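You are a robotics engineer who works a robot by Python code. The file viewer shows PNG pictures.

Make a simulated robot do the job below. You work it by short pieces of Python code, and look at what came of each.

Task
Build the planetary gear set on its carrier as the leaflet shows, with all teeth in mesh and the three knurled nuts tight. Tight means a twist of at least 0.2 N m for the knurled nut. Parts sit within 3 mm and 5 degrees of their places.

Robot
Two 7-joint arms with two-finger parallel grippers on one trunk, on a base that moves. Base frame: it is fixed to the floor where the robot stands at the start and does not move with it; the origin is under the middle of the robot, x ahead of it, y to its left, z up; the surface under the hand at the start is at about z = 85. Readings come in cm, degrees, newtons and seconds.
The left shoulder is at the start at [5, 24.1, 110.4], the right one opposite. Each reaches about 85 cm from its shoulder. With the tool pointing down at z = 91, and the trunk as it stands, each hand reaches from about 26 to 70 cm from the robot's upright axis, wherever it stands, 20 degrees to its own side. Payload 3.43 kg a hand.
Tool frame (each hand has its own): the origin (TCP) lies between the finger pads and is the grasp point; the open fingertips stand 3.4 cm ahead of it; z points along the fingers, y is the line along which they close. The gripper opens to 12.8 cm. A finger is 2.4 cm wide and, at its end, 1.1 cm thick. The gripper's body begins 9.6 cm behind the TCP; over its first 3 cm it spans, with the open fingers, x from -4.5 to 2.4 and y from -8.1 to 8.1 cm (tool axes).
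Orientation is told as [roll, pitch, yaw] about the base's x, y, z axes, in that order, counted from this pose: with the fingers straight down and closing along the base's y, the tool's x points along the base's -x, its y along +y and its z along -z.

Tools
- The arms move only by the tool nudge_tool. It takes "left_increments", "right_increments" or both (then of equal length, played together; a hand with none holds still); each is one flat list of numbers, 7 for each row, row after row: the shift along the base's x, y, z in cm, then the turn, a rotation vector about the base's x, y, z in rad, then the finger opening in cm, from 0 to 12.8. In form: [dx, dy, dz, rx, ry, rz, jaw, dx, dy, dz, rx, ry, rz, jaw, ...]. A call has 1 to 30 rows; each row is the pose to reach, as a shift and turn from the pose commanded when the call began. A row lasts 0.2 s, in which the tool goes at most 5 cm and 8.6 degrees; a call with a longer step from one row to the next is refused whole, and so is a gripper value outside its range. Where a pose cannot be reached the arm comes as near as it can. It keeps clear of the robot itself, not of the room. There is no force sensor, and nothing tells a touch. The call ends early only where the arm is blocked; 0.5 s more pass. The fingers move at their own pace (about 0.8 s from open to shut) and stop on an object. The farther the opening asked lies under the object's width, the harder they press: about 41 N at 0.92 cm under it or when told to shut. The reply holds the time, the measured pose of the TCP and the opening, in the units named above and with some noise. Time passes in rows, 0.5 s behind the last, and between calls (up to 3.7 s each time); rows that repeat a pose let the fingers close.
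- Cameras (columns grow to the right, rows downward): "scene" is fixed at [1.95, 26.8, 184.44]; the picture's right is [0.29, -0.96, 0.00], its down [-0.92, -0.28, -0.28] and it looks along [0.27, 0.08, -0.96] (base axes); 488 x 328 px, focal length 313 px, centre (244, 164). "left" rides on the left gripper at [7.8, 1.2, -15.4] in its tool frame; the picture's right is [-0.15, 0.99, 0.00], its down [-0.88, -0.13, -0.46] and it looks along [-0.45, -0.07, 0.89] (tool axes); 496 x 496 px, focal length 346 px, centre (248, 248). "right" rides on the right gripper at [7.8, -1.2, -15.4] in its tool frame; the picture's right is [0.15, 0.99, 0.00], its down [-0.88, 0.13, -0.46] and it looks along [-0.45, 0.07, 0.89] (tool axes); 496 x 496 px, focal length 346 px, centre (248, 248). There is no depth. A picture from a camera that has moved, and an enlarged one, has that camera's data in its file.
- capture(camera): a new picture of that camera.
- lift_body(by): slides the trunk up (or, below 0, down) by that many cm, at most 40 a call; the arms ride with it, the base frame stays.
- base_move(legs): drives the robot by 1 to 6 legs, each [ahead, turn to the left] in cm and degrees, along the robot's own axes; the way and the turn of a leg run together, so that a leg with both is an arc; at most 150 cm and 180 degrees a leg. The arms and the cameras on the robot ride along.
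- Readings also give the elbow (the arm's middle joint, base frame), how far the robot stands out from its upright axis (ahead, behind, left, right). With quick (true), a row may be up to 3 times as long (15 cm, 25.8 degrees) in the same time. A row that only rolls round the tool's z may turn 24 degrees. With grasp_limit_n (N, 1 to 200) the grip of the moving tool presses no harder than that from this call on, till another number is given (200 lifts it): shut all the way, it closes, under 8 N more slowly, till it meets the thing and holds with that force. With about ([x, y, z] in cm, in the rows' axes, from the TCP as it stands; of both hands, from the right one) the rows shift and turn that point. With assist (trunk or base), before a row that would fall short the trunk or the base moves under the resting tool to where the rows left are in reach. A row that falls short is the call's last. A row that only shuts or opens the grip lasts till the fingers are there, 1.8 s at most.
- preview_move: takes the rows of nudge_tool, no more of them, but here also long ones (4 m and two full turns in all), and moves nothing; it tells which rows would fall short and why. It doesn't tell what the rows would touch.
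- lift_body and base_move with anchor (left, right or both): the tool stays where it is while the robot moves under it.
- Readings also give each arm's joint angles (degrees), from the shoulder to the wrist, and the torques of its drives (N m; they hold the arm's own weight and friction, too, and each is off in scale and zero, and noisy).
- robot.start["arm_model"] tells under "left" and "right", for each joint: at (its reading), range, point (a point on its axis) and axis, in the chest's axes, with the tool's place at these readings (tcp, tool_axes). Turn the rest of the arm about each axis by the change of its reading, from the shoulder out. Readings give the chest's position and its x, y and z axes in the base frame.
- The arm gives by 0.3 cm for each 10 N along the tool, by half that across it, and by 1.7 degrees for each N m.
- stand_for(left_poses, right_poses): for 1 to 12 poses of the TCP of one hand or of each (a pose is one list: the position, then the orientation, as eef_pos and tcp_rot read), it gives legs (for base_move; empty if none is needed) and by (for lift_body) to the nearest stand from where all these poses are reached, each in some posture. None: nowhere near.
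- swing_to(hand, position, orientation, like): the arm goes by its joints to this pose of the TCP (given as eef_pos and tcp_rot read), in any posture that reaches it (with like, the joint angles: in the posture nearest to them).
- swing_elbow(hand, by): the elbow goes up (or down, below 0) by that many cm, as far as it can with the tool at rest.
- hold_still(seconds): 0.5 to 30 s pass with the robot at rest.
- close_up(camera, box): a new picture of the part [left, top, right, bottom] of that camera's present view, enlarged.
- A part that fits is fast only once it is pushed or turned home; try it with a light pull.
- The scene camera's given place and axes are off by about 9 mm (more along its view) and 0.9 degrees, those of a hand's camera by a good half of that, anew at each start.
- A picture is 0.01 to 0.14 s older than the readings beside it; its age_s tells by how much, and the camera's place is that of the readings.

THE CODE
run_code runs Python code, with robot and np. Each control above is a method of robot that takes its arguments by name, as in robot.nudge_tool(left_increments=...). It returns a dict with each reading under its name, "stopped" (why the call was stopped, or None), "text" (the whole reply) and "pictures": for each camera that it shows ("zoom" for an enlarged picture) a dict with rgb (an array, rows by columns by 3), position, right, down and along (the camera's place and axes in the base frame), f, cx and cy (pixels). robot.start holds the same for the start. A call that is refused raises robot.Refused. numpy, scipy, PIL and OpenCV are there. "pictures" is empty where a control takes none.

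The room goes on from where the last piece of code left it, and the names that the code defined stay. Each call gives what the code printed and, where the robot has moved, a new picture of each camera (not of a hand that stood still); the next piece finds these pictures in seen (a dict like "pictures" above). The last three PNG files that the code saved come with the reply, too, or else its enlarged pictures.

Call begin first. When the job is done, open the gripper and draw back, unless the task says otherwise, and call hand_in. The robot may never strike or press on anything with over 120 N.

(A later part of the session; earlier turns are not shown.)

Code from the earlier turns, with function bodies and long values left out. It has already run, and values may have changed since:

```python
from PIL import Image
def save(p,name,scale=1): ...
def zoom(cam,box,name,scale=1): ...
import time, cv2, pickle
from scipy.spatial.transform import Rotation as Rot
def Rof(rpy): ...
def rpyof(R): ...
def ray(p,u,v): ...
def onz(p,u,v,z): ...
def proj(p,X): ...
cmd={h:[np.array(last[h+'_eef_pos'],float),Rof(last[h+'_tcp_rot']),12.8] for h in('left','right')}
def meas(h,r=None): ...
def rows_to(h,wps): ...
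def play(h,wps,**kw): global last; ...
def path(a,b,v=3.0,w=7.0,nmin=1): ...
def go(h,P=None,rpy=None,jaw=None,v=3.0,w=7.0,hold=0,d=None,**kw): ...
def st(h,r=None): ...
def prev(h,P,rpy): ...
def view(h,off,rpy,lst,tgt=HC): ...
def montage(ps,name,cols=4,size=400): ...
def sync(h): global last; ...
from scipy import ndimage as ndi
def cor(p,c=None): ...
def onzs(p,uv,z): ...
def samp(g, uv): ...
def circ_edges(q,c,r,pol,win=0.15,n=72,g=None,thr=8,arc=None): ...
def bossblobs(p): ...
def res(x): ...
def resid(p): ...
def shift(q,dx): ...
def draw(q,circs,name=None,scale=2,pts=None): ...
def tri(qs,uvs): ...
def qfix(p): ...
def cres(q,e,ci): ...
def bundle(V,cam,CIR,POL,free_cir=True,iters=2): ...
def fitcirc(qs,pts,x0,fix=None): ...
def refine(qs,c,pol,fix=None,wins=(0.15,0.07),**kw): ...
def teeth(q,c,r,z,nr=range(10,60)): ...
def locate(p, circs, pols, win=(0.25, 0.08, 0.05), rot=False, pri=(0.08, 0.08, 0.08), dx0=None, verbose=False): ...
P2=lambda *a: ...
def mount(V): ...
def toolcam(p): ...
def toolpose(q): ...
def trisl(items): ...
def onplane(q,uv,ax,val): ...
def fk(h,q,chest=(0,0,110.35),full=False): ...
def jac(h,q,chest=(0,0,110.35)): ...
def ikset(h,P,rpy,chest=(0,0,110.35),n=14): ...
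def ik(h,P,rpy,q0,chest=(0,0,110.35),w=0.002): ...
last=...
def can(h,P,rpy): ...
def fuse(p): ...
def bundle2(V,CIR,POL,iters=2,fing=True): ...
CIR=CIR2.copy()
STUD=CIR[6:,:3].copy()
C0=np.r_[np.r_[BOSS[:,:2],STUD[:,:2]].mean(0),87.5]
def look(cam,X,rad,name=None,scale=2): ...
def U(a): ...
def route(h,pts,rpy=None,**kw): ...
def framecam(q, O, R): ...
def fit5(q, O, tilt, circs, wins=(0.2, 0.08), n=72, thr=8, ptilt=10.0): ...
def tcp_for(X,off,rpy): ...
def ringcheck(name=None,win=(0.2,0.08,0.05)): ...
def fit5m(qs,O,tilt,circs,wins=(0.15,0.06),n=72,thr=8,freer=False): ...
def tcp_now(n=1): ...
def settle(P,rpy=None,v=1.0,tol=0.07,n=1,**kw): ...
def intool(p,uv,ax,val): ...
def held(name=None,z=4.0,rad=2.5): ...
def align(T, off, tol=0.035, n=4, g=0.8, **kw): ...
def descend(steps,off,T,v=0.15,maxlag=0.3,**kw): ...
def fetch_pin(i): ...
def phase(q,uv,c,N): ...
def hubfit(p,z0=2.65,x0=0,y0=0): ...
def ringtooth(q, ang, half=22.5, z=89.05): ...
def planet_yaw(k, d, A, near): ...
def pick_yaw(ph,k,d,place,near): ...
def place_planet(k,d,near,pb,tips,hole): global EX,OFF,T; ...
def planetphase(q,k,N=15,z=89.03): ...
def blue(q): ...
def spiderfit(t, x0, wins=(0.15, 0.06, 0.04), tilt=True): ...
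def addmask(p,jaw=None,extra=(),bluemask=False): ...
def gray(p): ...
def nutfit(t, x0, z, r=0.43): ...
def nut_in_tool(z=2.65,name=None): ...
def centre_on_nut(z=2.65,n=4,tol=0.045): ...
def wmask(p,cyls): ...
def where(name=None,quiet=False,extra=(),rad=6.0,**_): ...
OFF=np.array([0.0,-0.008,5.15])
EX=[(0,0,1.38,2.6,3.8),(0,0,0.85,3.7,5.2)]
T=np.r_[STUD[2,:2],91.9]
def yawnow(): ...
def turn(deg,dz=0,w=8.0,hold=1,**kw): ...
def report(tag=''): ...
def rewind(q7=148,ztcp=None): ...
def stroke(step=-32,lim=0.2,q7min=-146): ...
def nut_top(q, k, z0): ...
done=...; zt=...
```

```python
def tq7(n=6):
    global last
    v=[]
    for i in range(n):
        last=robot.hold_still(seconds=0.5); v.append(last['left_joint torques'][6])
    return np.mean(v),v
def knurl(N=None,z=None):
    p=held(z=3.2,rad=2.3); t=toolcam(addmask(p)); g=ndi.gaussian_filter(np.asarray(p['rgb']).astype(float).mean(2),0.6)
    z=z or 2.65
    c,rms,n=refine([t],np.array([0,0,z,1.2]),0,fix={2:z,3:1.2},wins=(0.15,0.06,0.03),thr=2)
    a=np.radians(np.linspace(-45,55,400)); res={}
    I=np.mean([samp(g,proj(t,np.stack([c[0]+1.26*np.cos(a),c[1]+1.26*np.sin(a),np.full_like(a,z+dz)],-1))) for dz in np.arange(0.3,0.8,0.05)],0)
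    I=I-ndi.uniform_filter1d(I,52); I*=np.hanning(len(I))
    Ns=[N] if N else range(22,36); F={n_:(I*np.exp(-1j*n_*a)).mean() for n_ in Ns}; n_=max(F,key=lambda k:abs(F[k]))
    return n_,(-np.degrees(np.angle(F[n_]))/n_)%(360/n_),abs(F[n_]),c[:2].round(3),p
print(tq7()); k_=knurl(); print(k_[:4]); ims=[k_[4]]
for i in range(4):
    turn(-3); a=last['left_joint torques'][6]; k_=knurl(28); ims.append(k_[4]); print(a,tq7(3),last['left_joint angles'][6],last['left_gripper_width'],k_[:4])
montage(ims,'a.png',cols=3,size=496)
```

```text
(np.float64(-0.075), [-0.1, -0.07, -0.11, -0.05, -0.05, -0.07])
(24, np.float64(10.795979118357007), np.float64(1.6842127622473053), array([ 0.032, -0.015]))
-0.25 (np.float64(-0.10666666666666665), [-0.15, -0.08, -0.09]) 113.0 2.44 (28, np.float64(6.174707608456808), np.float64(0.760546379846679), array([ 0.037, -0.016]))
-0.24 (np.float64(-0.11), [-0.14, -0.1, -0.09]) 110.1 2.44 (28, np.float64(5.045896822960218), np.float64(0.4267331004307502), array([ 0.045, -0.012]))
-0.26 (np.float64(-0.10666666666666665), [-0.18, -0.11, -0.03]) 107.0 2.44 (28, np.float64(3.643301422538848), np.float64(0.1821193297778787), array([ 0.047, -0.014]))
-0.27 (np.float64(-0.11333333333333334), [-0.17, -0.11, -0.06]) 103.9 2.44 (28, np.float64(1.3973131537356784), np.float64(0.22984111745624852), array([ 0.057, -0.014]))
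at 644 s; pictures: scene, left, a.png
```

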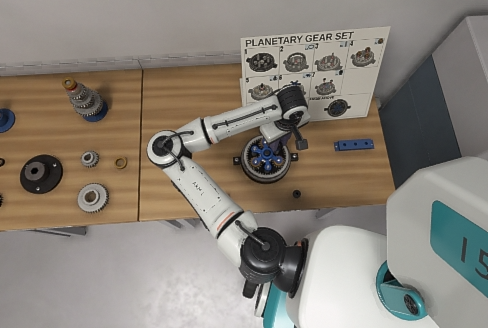

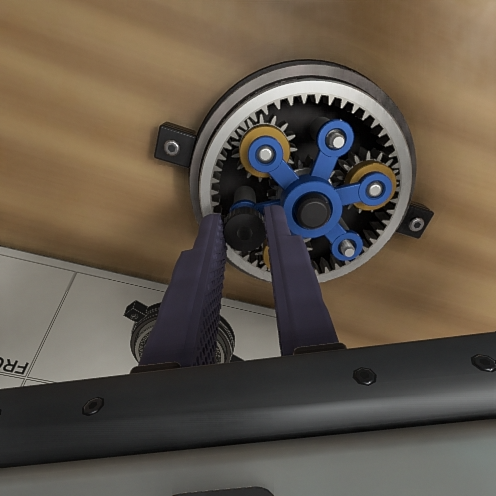

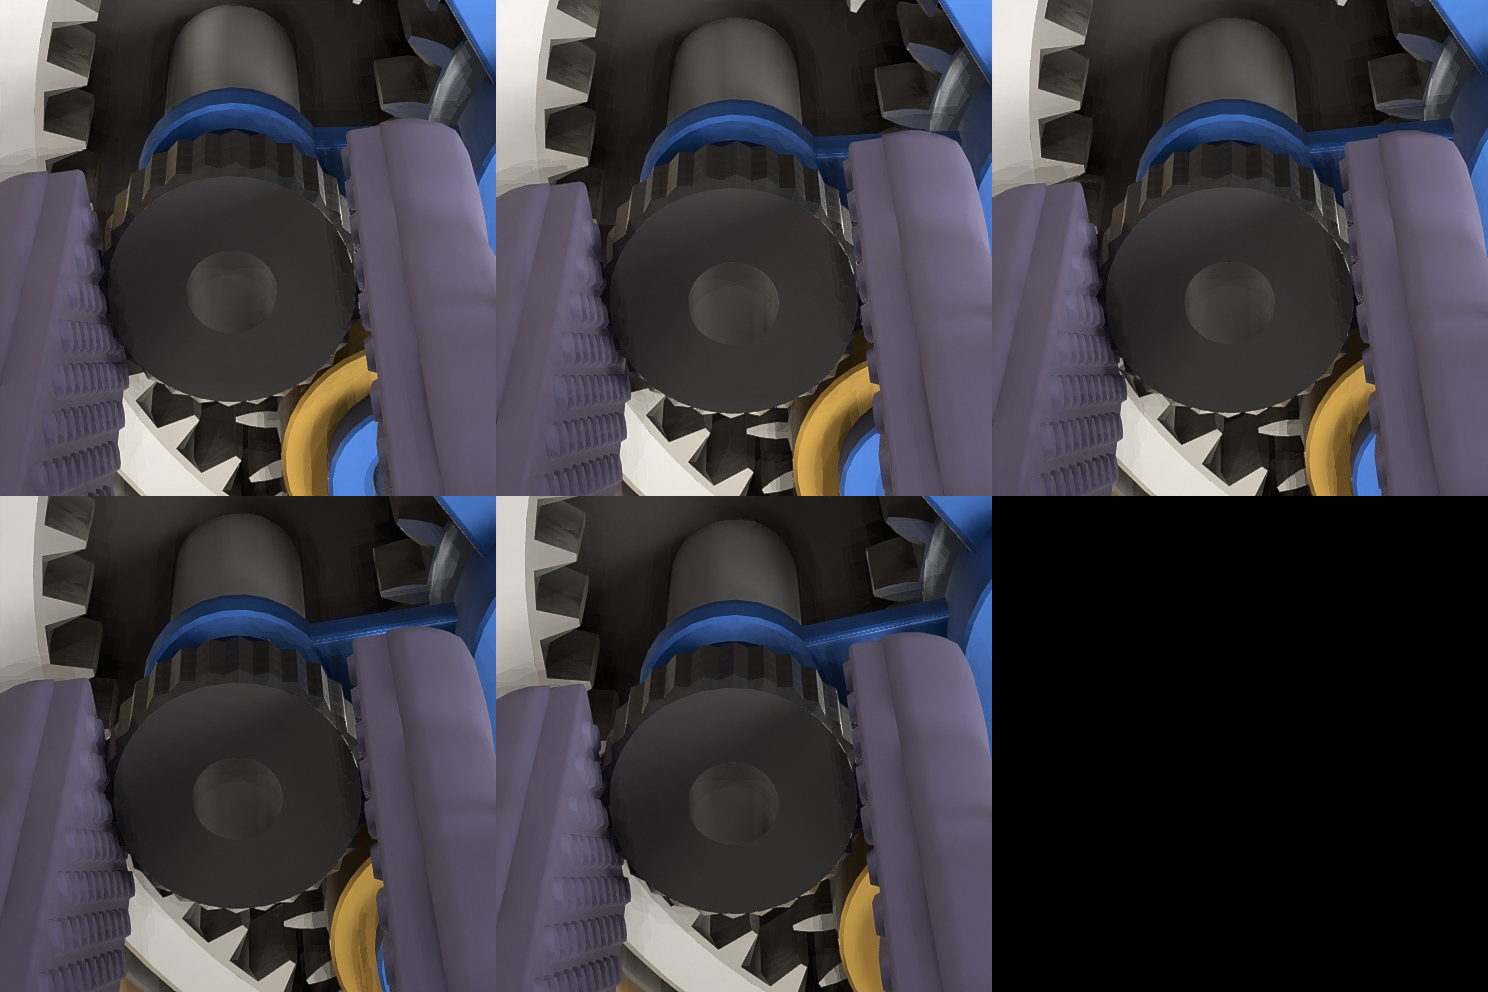

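```python
def ridge(z=2.65):
    # turn of the knurl in the tool's frame: strip of its near side, unrolled
    p=held(z=3.2,rad=2.3); t=toolcam(addmask(p)); g=np.asarray(p['rgb']).astype(np.float32)
    c,rms,n=refine([t],np.array([0,0,z,1.2]),0,fix={2:z,3:1.2},wins=(0.15,0.06,0.03),thr=2)
    a=np.radians(np.linspace(-35,45,480)); dz=np.linspace(1.25,-0.15,90)
    X=np.stack([c[0]+1.28*np.cos(a)[None]+0*dz[:,None],c[1]+1.28*np.sin(a)[None]+0*dz[:,None],z+dz[:,None]+0*a[None]],-1)
    uv=(proj(t,X)-0.5).astype(np.float32); s_=cv2.remap(g,uv[...,0],uv[...,1],cv2.INTER_CUBIC)
    return np.clip(s_*2.2,0,255).astype(np.uint8),c
def strips(S,name,labels=None):
    im=np.vstack([np.vstack([s_,np.full((3,480,3),255,np.uint8)]) for s_ in S]); im=cv2.resize(im,None,fx=2,fy=1)
    for x in range(0,960,120): im[::4,x]=(255,0,0)
    Image.fromarray(im).save(name)
S=[ridge()[0]]
for i in range(10):
    turn(-4,hold=0); a=last['left_joint torques'][6]; s_,c=ridge(); S.append(s_); print(a,last['left_joint angles'][6],last['left_gripper_width'],c[:2])
    if a<-0.52: break
strips(S,'a.png')
```

```text
-0.3 100.2 2.44 [ 0.074 -0.014]
-0.22 96.1 2.45 [ 0.078 -0.012]
-0.29 92.3 2.45 [ 0.085 -0.013]
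-0.24 87.9 2.48 [ 0.155 -0.   ]
-0.21 84.2 2.48 [ 0.137 -0.009]
-0.15 80.0 2.48 [ 0.098 -0.01 ]
-0.12 76.1 2.48 [ 0.071 -0.005]
-0.08 71.8 2.47 [ 0.129 -0.015]
-0.1 68.0 2.49 [ 0.13  -0.011]
-0.05 64.1 2.48 [ 0.141 -0.01 ]
at 650 s; pictures: scene, left, a.png
```

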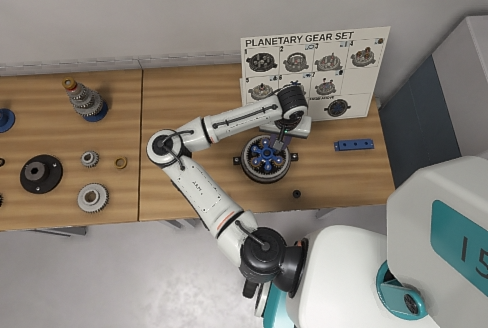

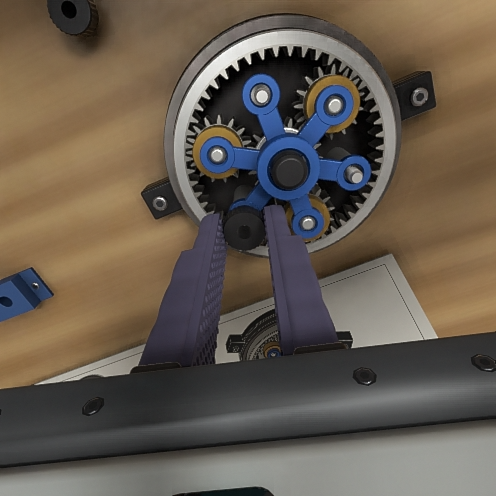

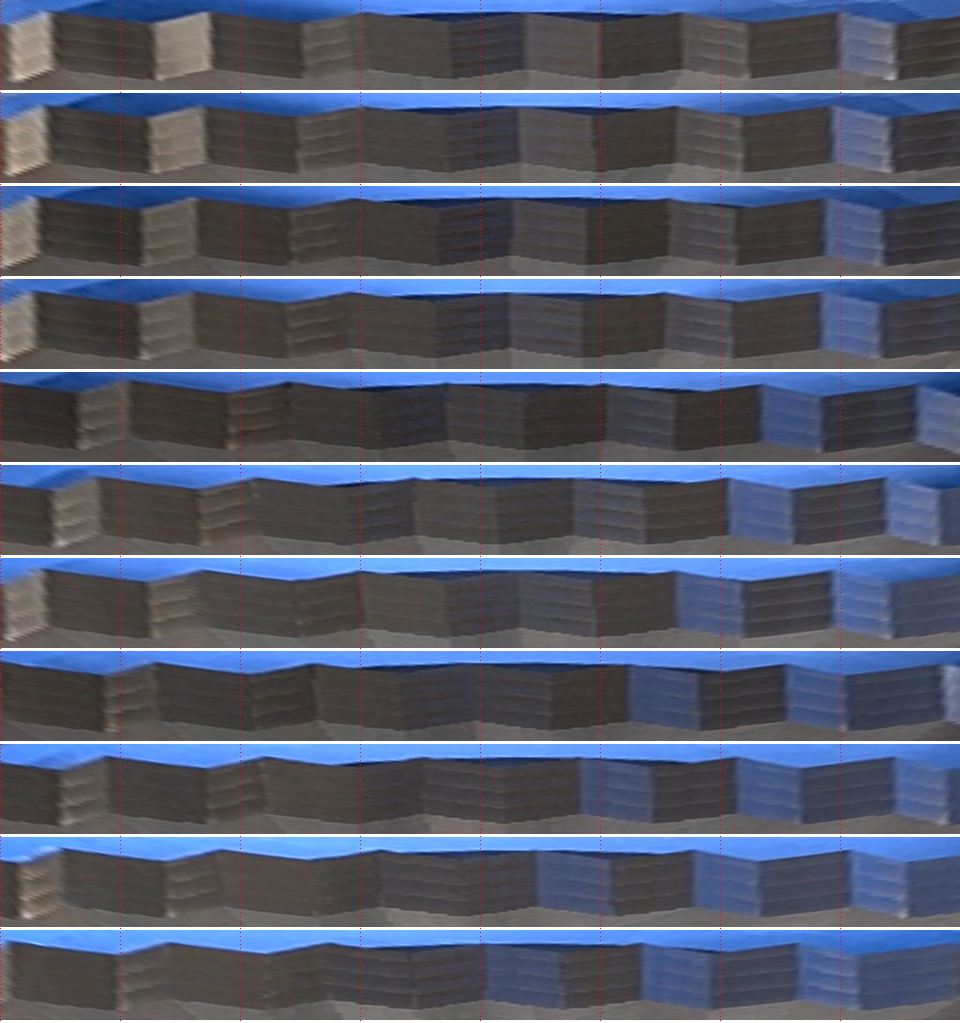

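```python
def regrip(q7,zt,F):
    go('left',jaw=3.25,hold=3,grasp_limit_n=F); return rewind(q7=q7,ztcp=zt)
def tighten(n=14,step=-4,stop=-0.55,name='a.png'):
    s_,c=ridge(); S=[s_]
    for i in range(n):
        turn(step,hold=0); a=last['left_joint torques'][6]; s_,c=ridge(); S.append(s_)
        A,B=[np.diff(x[15:65].astype(float).mean((0,2))) for x in S[-2:]]; A,B=ndi.gaussian_filter1d(abs(A),2),ndi.gaussian_filter1d(abs(B),2); A-=A.mean(); B-=B.mean()
        sh=max(range(-8,34),key=lambda k:(A[40:440]*B[40-k:440-k]).sum())/6
        print('tq',a,'q7',last['left_joint angles'][6],'w',last['left_gripper_width'],c[:2],'slip deg %.1f'%sh)
        if a<stop: break
    strips(S,name)
X,lag,tw,q=regrip(70,95.68,200); print('nut top',nut_top(q,2,93.1)); tighten()
```

```text
rewound, err [ 0.002  0.051 -0.002]
gripped q7 70.0 off [-0.015 -0.004] z 90.538 lag 0.026 twist [ 0.01  0.13 -0.27] tq [9.19, 1.05, 5.47, 0.13, 0.18, 0.25, 0.07] w 2.45
nut top 93.14000000000027
tq -0.21 q7 66.7 w 2.44 [-0.058 -0.013] slip deg 3.2
tq -0.27 q7 62.6 w 2.44 [-0.049 -0.016] slip deg 1.7
tq -0.31 q7 58.5 w 2.44 [-0.046 -0.017] slip deg 0.5
tq -0.33 q7 54.9 w 2.44 [-0.047 -0.017] slip deg 0.2
tq -0.36 q7 50.5 w 2.44 [-0.047 -0.018] slip deg 0.3
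tq -0.35 q7 46.7 w 2.44 [-0.049 -0.016] slip deg 0.2
tq -0.35 q7 42.8 w 2.44 [-0.054 -0.015] slip deg 0.5
tq -0.37 q7 38.7 w 2.44 [-0.053 -0.016] slip deg 0.0
tq -0.37 q7 34.9 w 2.44 [-0.053 -0.017] slip deg 0.0
tq -0.44 q7 30.8 w 2.44 [-0.052 -0.018] slip deg 0.2
tq -0.45 q7 26.8 w 2.44 [-0.049 -0.018] slip deg 0.2
tq -0.41 q7 22.5 w 2.44 [-0.046 -0.017] slip deg 0.3
tq -0.47 q7 18.8 w 2.44 [-0.043 -0.02 ] slip deg 0.2
tq -0.4 q7 14.4 w 2.45 [-0.048 -0.019] slip deg 0.5
at 665 s; pictures: scene, left, a.png
```

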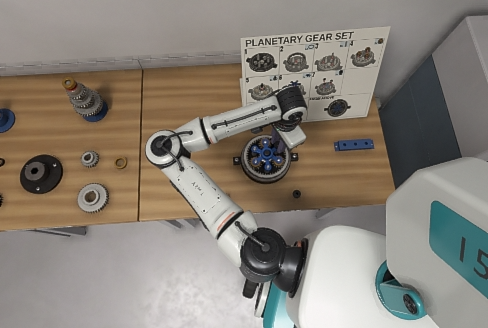

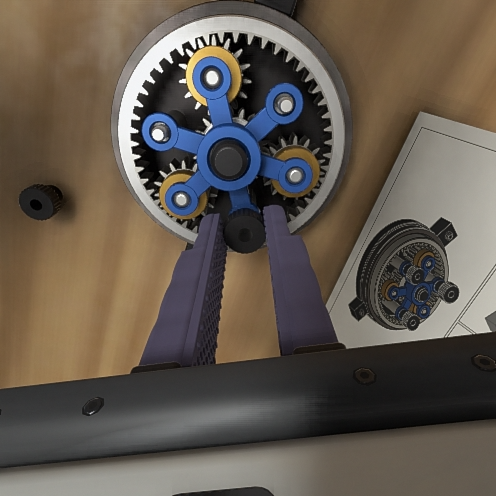

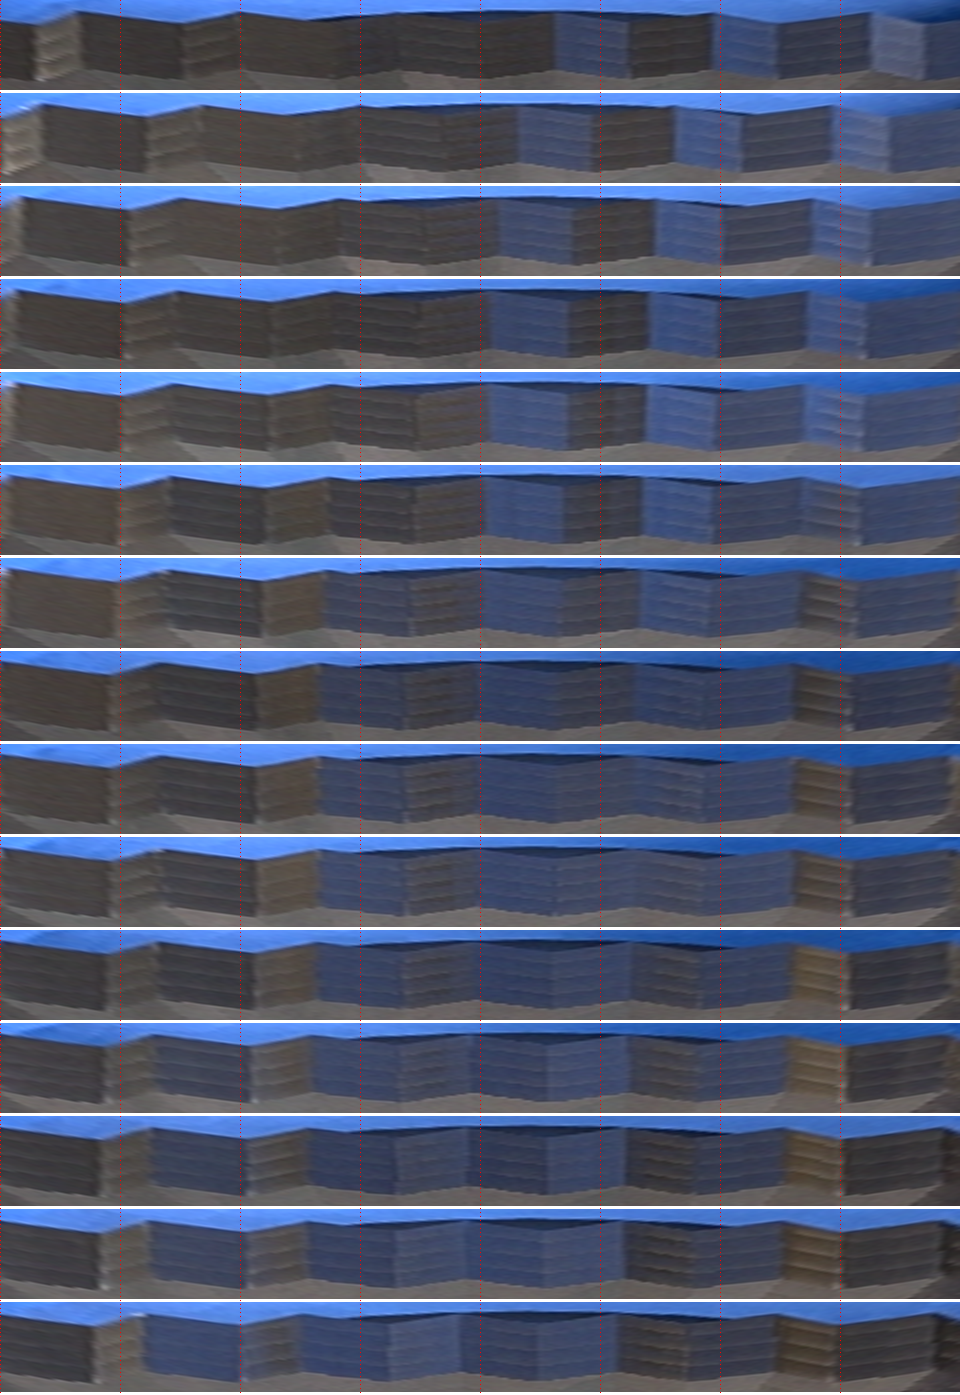

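```python
go('left',jaw=3.3,hold=4); go('left',d=[0,0,4],v=1); NUTS=[2]
go('left',[35,29.5,103],[0,0,0],jaw=12.8,w=8,hold=3)
q,Pt,Rt=where('a.png'); print('nut top',nut_top(q,2,93.1))
last=robot.base_move(legs=[[-7,0]]); print(last['text']); sync('left'); sync('right')
```

```text
locate [ 0.054 -0.035  0.07 ] [-0.005 -0.007  0.007] [34, 35, 36, 36, 36, 36] 0.25
true tcp [ 34.876  29.49  103.059] -cmd [-0.124 -0.01   0.059] rpy [-0.18  0.12  0.14] q7 57.3
nut top 93.13000000000027
t: 670.8
left_eef_pos: [27.98, 29.64, 103.2]
left_tcp_rot: [-0.1, 0.1, 0.0]
left_gripper_width: 12.78
left_joint angles: [83.1, 69.0, -63.8, 125.2, 99.8, -107.5, 57.2]
left_joint torques: [7.78, 0.76, 4.85, -1.15, -0.03, -0.08, -0.03]
left_elbow: [11.25, 52.48, 117.44]
right_eef_pos: [22.65, -27.83, 118.28]
right_tcp_rot: [-0.1, 0.0, -0.1]
right_gripper_width: 12.79
right_joint angles: [138.1, 64.1, -94.7, 118.8, -51.1, 112.3, -118.2]
right_joint torques: [6.65, -5.04, 3.7, -3.7, -0.04, 0.02, 0.08]
right_elbow: [8.56, -51.13, 129.16]
trunk travel left (down, up): [-35.1, 5.0]
robot x, y, heading: [-6.46, -0.02, 0.0]
stands out: [39.6, 28.0, 59.2, 57.4]
chest position: [-6.82, -0.08, 118.0]
chest axes: [[1.0, 0.0, 0.0004], [0.0, 1.0, 0.0], [-0.0004, 0.0, 1.0]]
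at 672 s; pictures: scene, right, left, a.png
```

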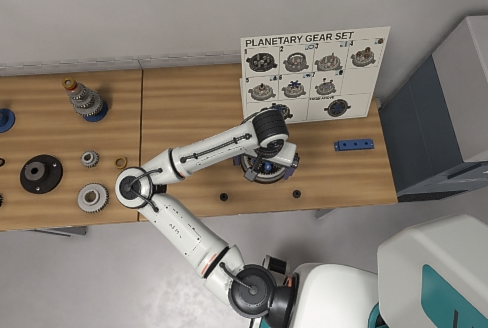

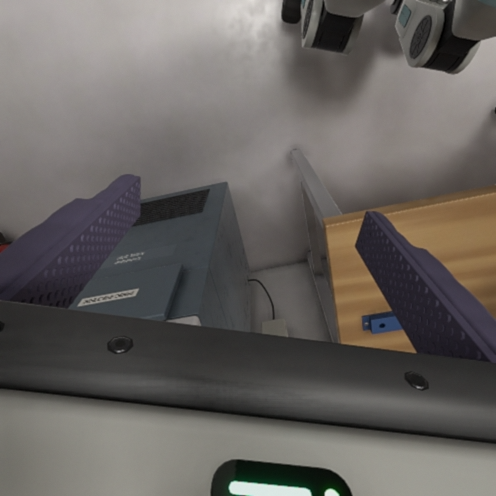

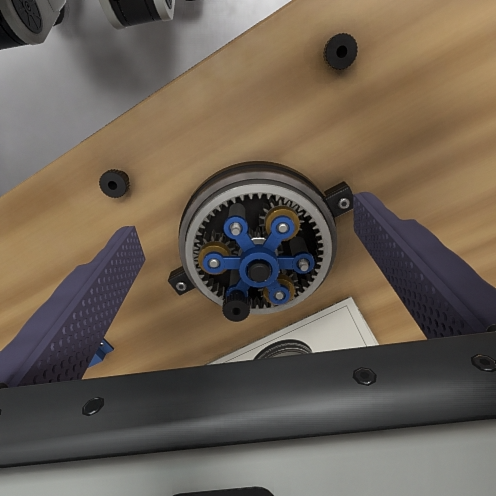

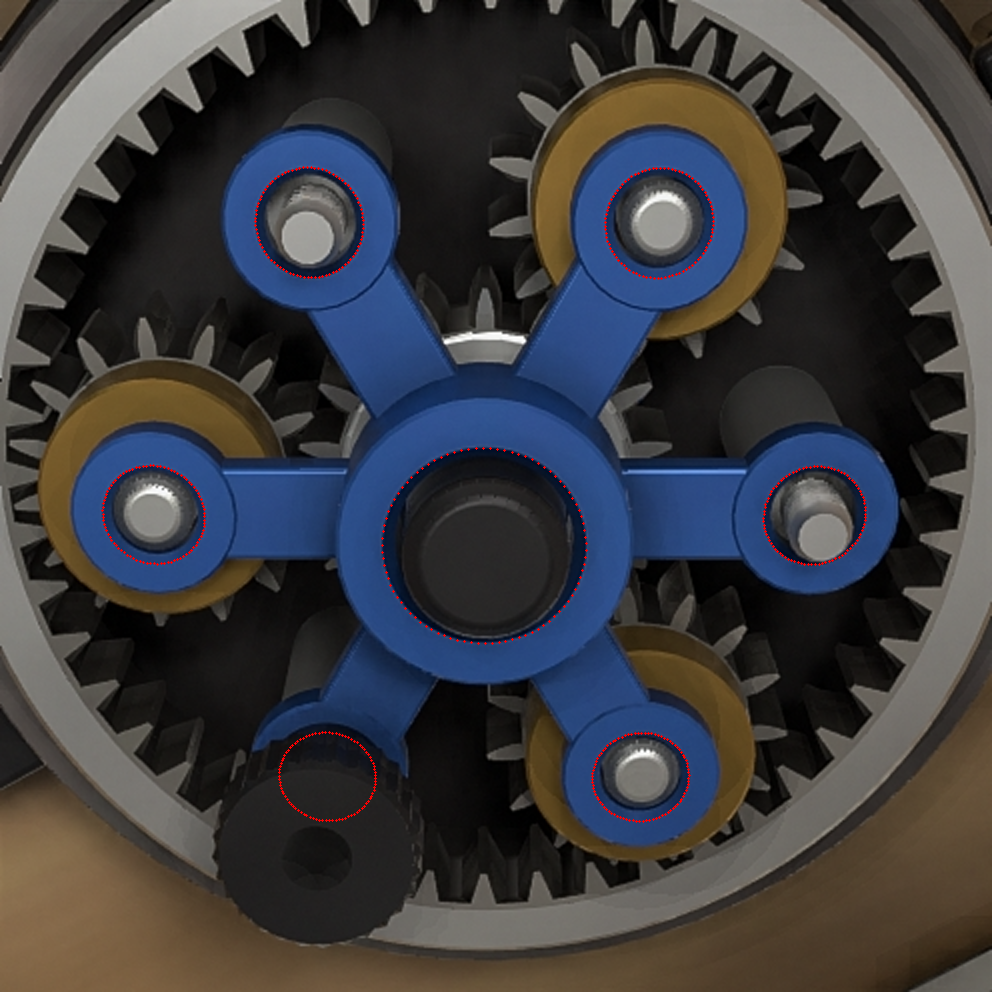

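```python
SFs=[]
for off,rpy in [([-1.5,0,100],[0,0,0]),([0,1.5,100],[0,0,-90]),([0,-1.5,100],[0,0,80])]:
    go('left',np.r_[C0[:2],0]+off,rpy,w=8,hold=3); st('left')
    q,Pt,Rt=where()
    p=dict(q); p.pop('chan')
    print('   stud tips seen at',[ (refine([p],CIR[6+k].copy(),-1,fix={2:CIR[6+k][2]},wins=(0.08,0.04),n=36)[0][:2]-STUD[k,:2]).round(3) for k in (0,1)])
X=np.array([27.1,16.9,87.2])
route('left',[[28,19,100]],[0,0,20],w=8,jaw=4.2); route('left',[[27.1,16.9,94]],hold=3); st('left')
p=look('left',X,2.4,'a.png'); NB,rms,n=nutfit(cor(p),X[:2],87.25); print(NB,n)
```

```text
left t 673.1 pos [34.11 29.37 99.86] rot [-0.1, 0.1, 0.0] err [ 0.105 -0.15  -0.14 ] [-0.1  0.1  0. ] w 12.78 q [79.6, 61.9, -66.9, 113.5, 91.3, -104.7, 50.8]
locate [-0.009 -0.052  0.044] [-0.022  0.025  0.05 ] [35, 30, 36, 36, 32, 36] 0.28
true tcp [34.025 29.332 99.867] -cmd [ 0.02  -0.187 -0.133] rpy [-0.11  0.16  0.07] q7 50.8
   stud tips seen at [array([-0.013, -0.005]), array([-0.022,  0.004])]
left t 676.2 pos [35.6  30.71 99.82] rot [0.1, -0.2, -90.2] err [ 0.095 -0.31  -0.18 ] [-0.2 -0.1 -0.2] w 12.78 q [78.5, 61.7, -65.8, 109.5, 89.6, -104.9, -43.6]
locate [-0.082  0.006  0.028] [0.018 0.01  0.021] [36, 36, 36, 32, 36, 36] 0.31
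true tcp [35.568 30.762 99.874] -cmd [ 0.063 -0.258 -0.126] rpy [  0.03  -0.13 -90.18] q7 -43.6
   stud tips seen at [array([0.013, 0.023]), array([0.   , 0.019])]
left t 681.3 pos [35.61 27.97 99.91] rot [-0.1, 0.0, 80.2] err [ 0.105 -0.05  -0.09 ] [-0.02 -0.1   0.2 ] w 12.78 q [78.9, 57.7, -66.2, 110.6, 89.4, -105.4, 131.6]
locate [-0.05   0.003 -0.012] [-0.041 -0.002  0.102] [36, 29, 36, 36, 36, 36] 0.31
true tcp [35.539 27.942 99.841] -cmd [ 0.034 -0.078 -0.159] rpy [-0.14  0.08 80.18] q7 131.6
   stud tips seen at [array([ 0.001, -0.024]), array([-0.008, -0.024])]
left t 684.9 pos [26.89 16.81 94.06] rot [0.2, 0.2, 20.1] err [-0.21 -0.09  0.06] [0.12 0.26 0.1 ] w 4.21 q [75.9, 47.4, -76.8, 128.9, 84.4, -98.2, 100.1]
[27.07  17.049 87.25   0.438] [72]
at 685 s; pictures: scene, left, a.png
```

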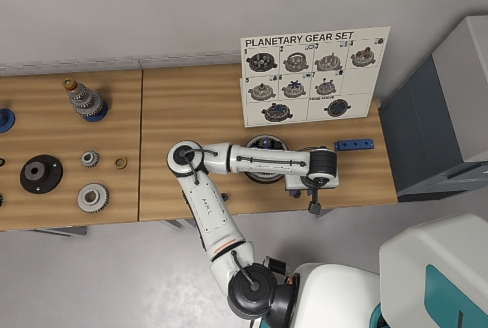

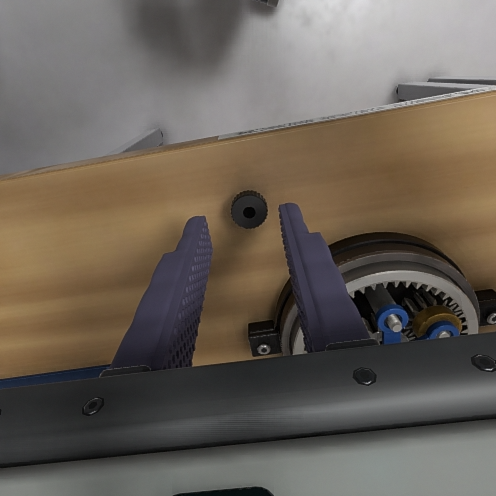

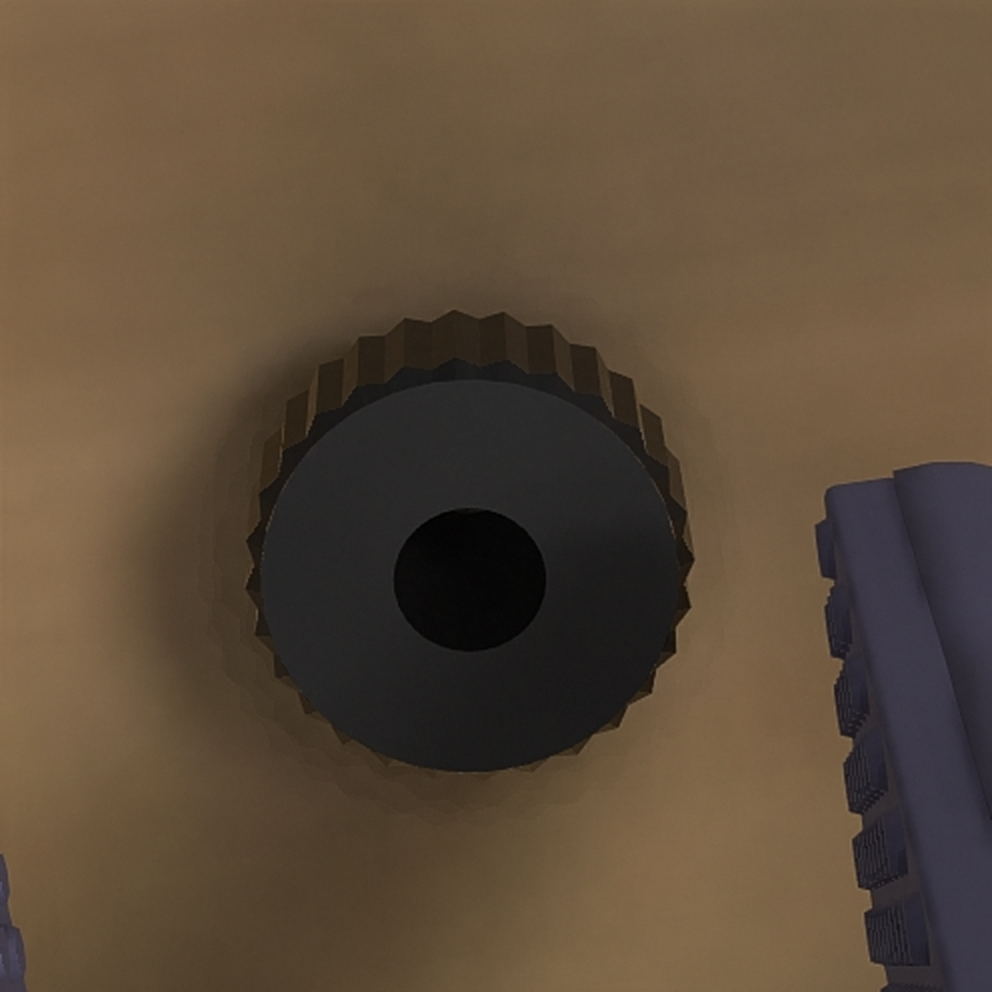

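```python
def pick_nut(N):
    settle([N[0],N[1],92]); settle([N[0],N[1],89.95],v=0.6)
    centre_on_nut(); zt=tcp_now()[0][2]
    go('left',jaw=0,hold=7,grasp_limit_n=20); st('left'); nut_in_tool()
    go('left',d=[0,0,1],v=0.4); go('left',d=[0,0,9],v=1.5,hold=2)
    c,p=nut_in_tool(z=zt-87.27,name='b.png'); print('w',last['left_gripper_width'],'zt',zt); return c
cN=pick_nut(NB)
```

```text
settled err [ 0.001 -0.066 -0.035] tilt [ 0.21  0.17 20.08]
settled err [ 0.009 -0.078  0.043] tilt [ 0.18  0.19 20.06]
nut in tool [-0.045 -0.046  2.65   0.436] [72] top r 1.198 z by size 2.81
nut in tool [-0.054  0.067  2.65   0.437] [72] top r 1.197 z by size 2.80
nut in tool [0.054 0.068 2.65  0.436] [72] top r 1.198 z by size 2.80
nut in tool [-0.086 -0.051  2.65   0.439] [72] top r 1.204 z by size 2.71
nut in tool [0.053 0.072 2.65  0.436] [72] top r 1.198 z by size 2.80
left t 695.9 pos [27.25 16.93 89.9 ] rot [0.1, 0.2, 20.1] err [ 0.178 -0.231 -0.07 ] [0.03 0.22 0.1 ] w 2.45 q [71.0, 48.1, -80.0, 127.7, 77.6, -94.4, 98.2]
nut in tool [ 0.06  -0.011  2.65   0.437] [72] top r 1.198 z by size 2.79
nut in tool [ 0.067 -0.011  2.634  0.437] [72] top r 1.199 z by size 2.76
w 2.45 zt 89.90356506377618
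at 699 s; pictures: scene, left, b.png
```

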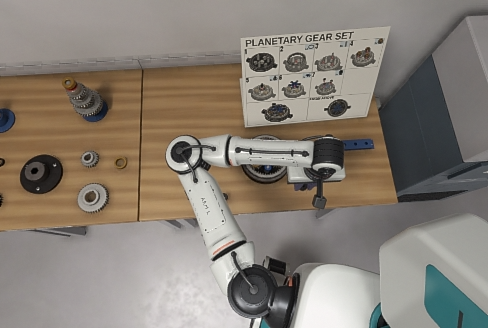

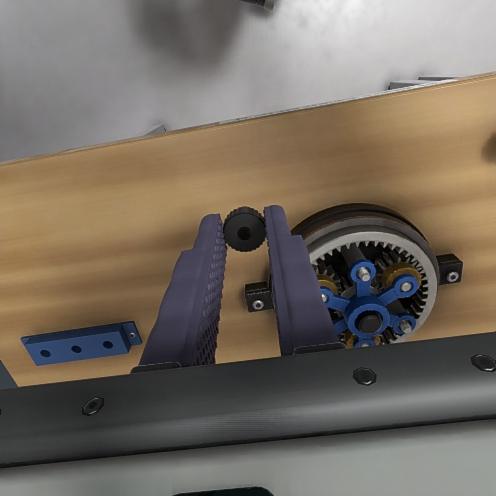

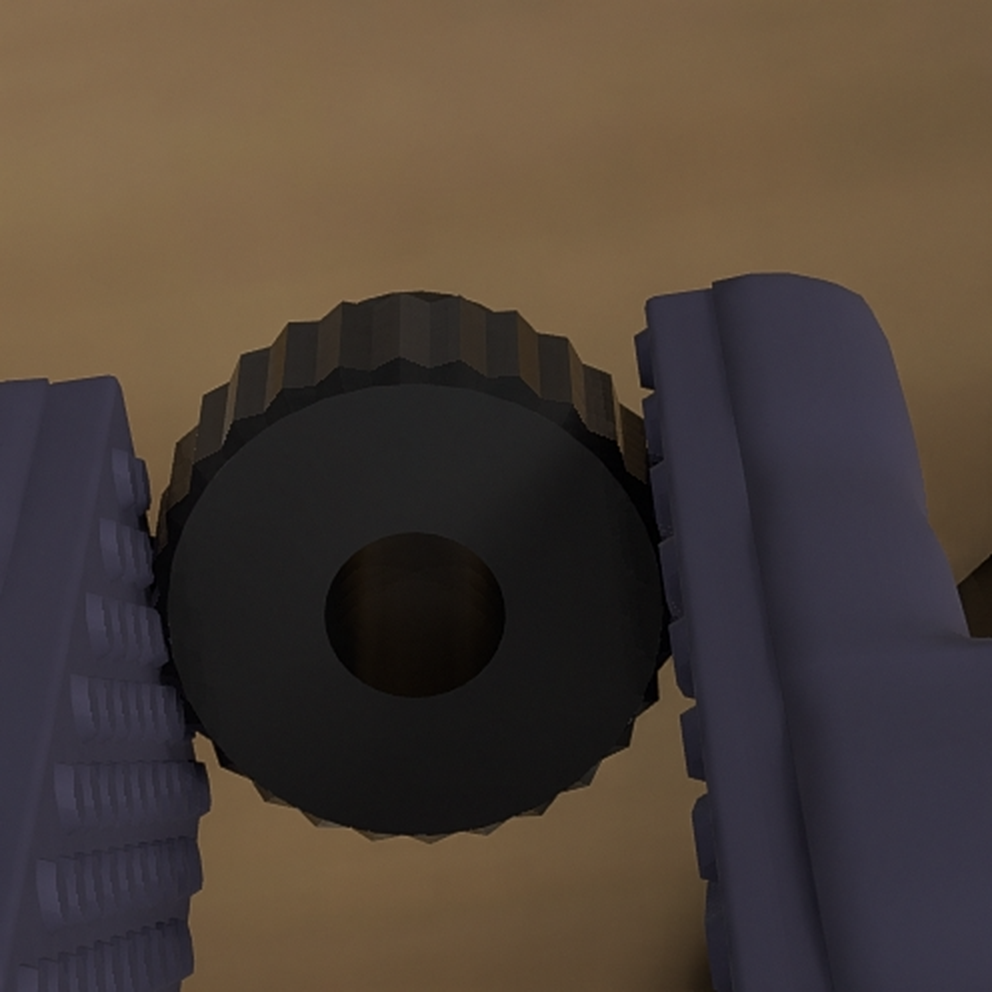

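```python
def turn(deg,dz=0,w=8.0,hold=1,**kw):
    P0,Ra,j=cmd['left']; n=max(1,int(np.ceil(abs(deg)/w))); o=np.r_[OFF[:2],0] if w<=8 else np.zeros(3); Cn=P0+Ra@o; wps=[]
    for k in range(1,n+1):
        R=Rot.from_rotvec([0,0,np.radians(deg*k/n)]).as_matrix()@Ra; wps.append((Cn-R@o+np.array([0,0,dz*k/n]),R,j))
    return play('left',wps+[wps[-1]]*hold,**kw)
def set_nut(k,c,yaw):
    global OFF,T
    OFF=np.array([c[0]-0.015,c[1],5.1])
    route('left',[[STUD[k,0],STUD[k,1],100.5]],[0,0,yaw],v=2,w=8); st('left')
    turn(146-last['left_joint angles'][6])
    T=np.r_[STUD[k,:2],92.0]
    go('left',T-cmd['left'][1]@OFF,v=0.8,hold=3)
    align(T,OFF,n=2,g=0.7,tol=0.06,extra=EX,name='a.png')
    T[2]=91.65; go('left',d=[0,0,-0.3],hold=3)
    align(T,OFF,n=8,g=0.55,tol=0.05,extra=EX,quiet=True)
    descend([0.15,0.15,0.12,0.12,0.12,0.1],OFF,T,maxlag=0.17,quiet=True,extra=EX); return held('b.png',z=4,rad=2.6)
pc=set_nut(1,cN,90)
```

```text
left t 701.2 pos [ 36.01  33.29 100.54] rot [-0.3, -0.1, 90.1] err [-0.122 -0.297  0.04 ] [ 0.1 -0.3  0.1] w 2.45 q [79.7, 64.6, -67.0, 107.5, 89.6, -104.3, 132.0]
locate [-0.041  0.034  0.037] [-0.025 -0.02   0.065] [36, 36, 36, 36, 36] 0.28
true tcp [35.985 33.608 96.93 ] -cmd [-0.124 -0.027 -0.17 ] rpy [ -0.09  -0.04 104.12] q7 145.1
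   err [0.117 0.021 0.17 ]
locate [-0.054  0.025  0.002] [-0.017 -0.007  0.075] [36, 36, 36, 36, 36] 0.26
true tcp [36.015 33.522 97.009] -cmd [-0.175 -0.129 -0.209] rpy [ -0.07   0.03 104.11] q7 145.3
   err [0.087 0.115 0.091]
locate [-0.036  0.041 -0.041] [-0.02  -0.015  0.068] [36, 8, 36, 36, 36, 36] 0.25
true tcp [36.081 33.645 97.094] -cmd [-0.17  -0.086 -0.188] rpy [ -0.1    0.02 104.1 ] q7 145.0
   err [ 0.018 -0.01   0.006]
   err [ 0.008 -0.011 -0.055]
   point [-0.004  0.008 91.637] lag 0.082 tq [9.18, 2.69, 5.49, 0.07, -0.05, 0.02, -0.07] w 2.45
   point [ 0.016 -0.068 91.47 ] lag 0.065 tq [9.26, 1.94, 5.61, 0.04, 0.03, 0.01, -0.02] w 2.45
   point [ 0.016 -0.049 91.334] lag 0.049 tq [9.01, 2.62, 5.98, 0.2, 0.05, 0.05, -0.09] w 2.45
   point [ 0.002 -0.004 91.194] lag 0.029 tq [9.94, 1.57, 6.05, 0.26, 0.25, 0.16, -0.04] w 2.45
   point [ 0.003 -0.002 91.197] lag 0.152 tq [9.44, 1.88, 5.7, 0.37, 0.11, 0.12, -0.06] w 2.45
   point [ 0.003 -0.002 91.198] lag 0.253 tq [7.51, 1.94, 4.77, 0.12, -0.08, 0.26, -0.07] w 2.45
at 709 s; pictures: scene, left, a.png, b.png
```

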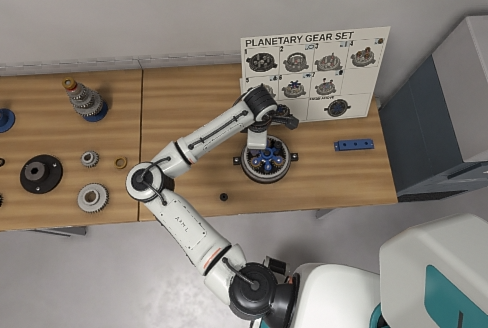

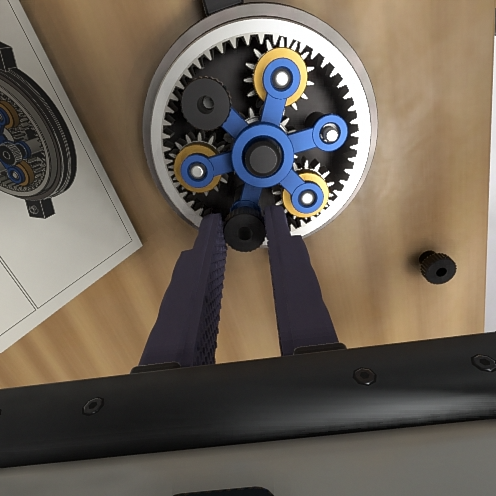

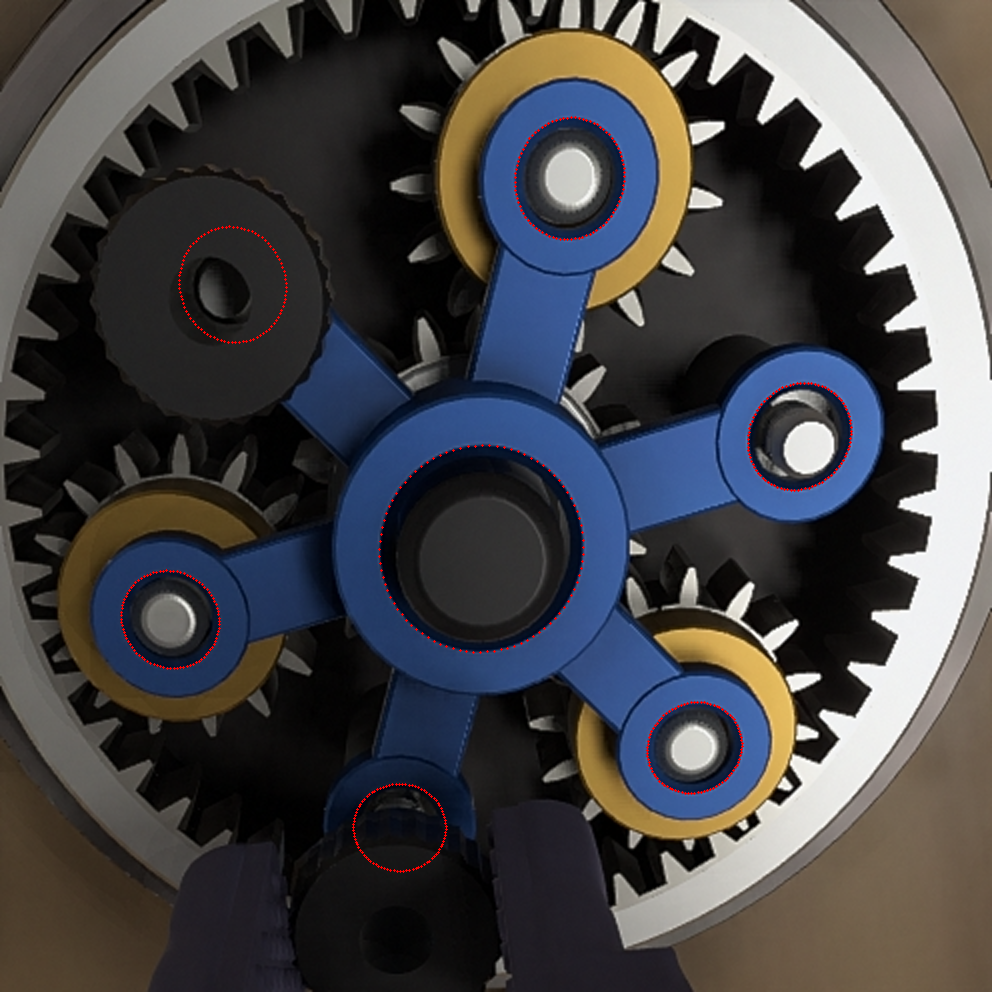

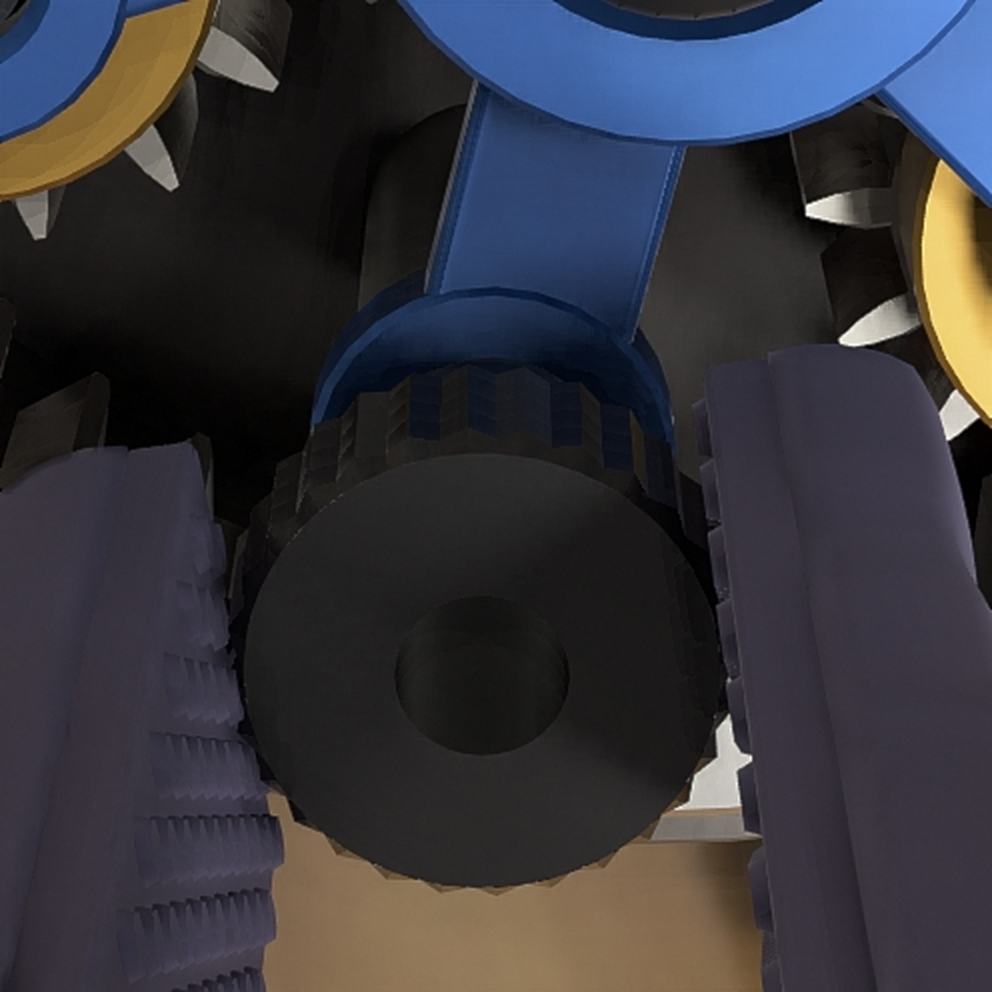

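```python
def first_stroke():
    report()
    for i in range(6):
        turn(-48,dz=-0.017); X,lag,tw,q=report()
        if abs(last['left_joint torques'][6])>0.3: break
    z0=X[2]
    go('left',d=[0,0,0.24],v=0.1,hold=2); report('up .24')
    go('left',d=[0,0,0.17],v=0.1,hold=2); X,_,_,_=report('up .41')
    print('rise under pull',X[2]-z0)
    go('left',d=[0,0,-0.22],v=0.1,hold=2); report('back')
first_stroke(); pc=held('b.png',z=4,rad=2.6)
```

```text
q7 144.9 off [ 0.003 -0.002] z 91.198 lag 0.076 twist [ 0.05 -0.08  0.13] tq [7.51, 1.94, 4.77, 0.12, -0.08, 0.26, -0.07] w 2.45
 q7 96.8 off [ 0.014 -0.008] z 91.178 lag 0.073 twist [-0.06  0.01  0.58] tq [7.94, 1.8, 4.79, -0.44, -0.3, 0.34, -0.08] w 2.45
 q7 48.8 off [-0.006  0.004] z 91.187 lag 0.098 twist [0.03 0.05 0.26] tq [7.56, 1.71, 4.15, -0.48, -0.43, 0.42, -0.08] w 2.45
 q7 0.9 off [ 0.052 -0.02 ] z 91.146 lag 0.074 twist [0.2  0.39 0.25] tq [7.79, 0.58, 4.19, -0.33, -0.26, 0.72, -0.06] w 2.45
 q7 -47.3 off [ 0.136 -0.07 ] z 91.058 lag 0.003 twist [-0.05  0.32  0.25] tq [9.23, 1.43, 5.3, 0.18, -0.24, 0.78, -0.07] w 2.45
 q7 -94.9 off [ 0.041 -0.078] z 91.059 lag 0.022 twist [0.16 0.32 0.41] tq [8.52, 1.52, 4.61, -0.47, -0.11, 0.81, -0.06] w 2.45
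 q7 -142.8 off [ 0.068 -0.037] z 90.997 lag -0.024 twist [ 0.27 -0.28  0.32] tq [7.85, 1.76, 4.88, 0.2, -0.06, 0.34, -0.09] w 2.45
up .24 q7 -142.7 off [0.015 0.015] z 91.076 lag -0.184 twist [ 0.3  -0.28  0.15] tq [9.14, 1.04, 5.9, 0.57, 0.22, 0.56, -0.09] w 2.45
up .41 q7 -142.9 off [0.011 0.017] z 91.073 lag -0.357 twist [ 0.25 -0.06  0.11] tq [11.62, 1.84, 7.42, -0.07, -0.62, 0.3, -0.02] w 2.45
rise under pull 0.07641425328927198
back q7 -142.9 off [0.01  0.017] z 91.078 lag -0.132 twist [ 0.29 -0.06  0.12] tq [10.53, 1.79, 6.53, -0.18, -0.59, 0.46, -0.06] w 2.45
at 722 s; pictures: scene, left, b.png
```

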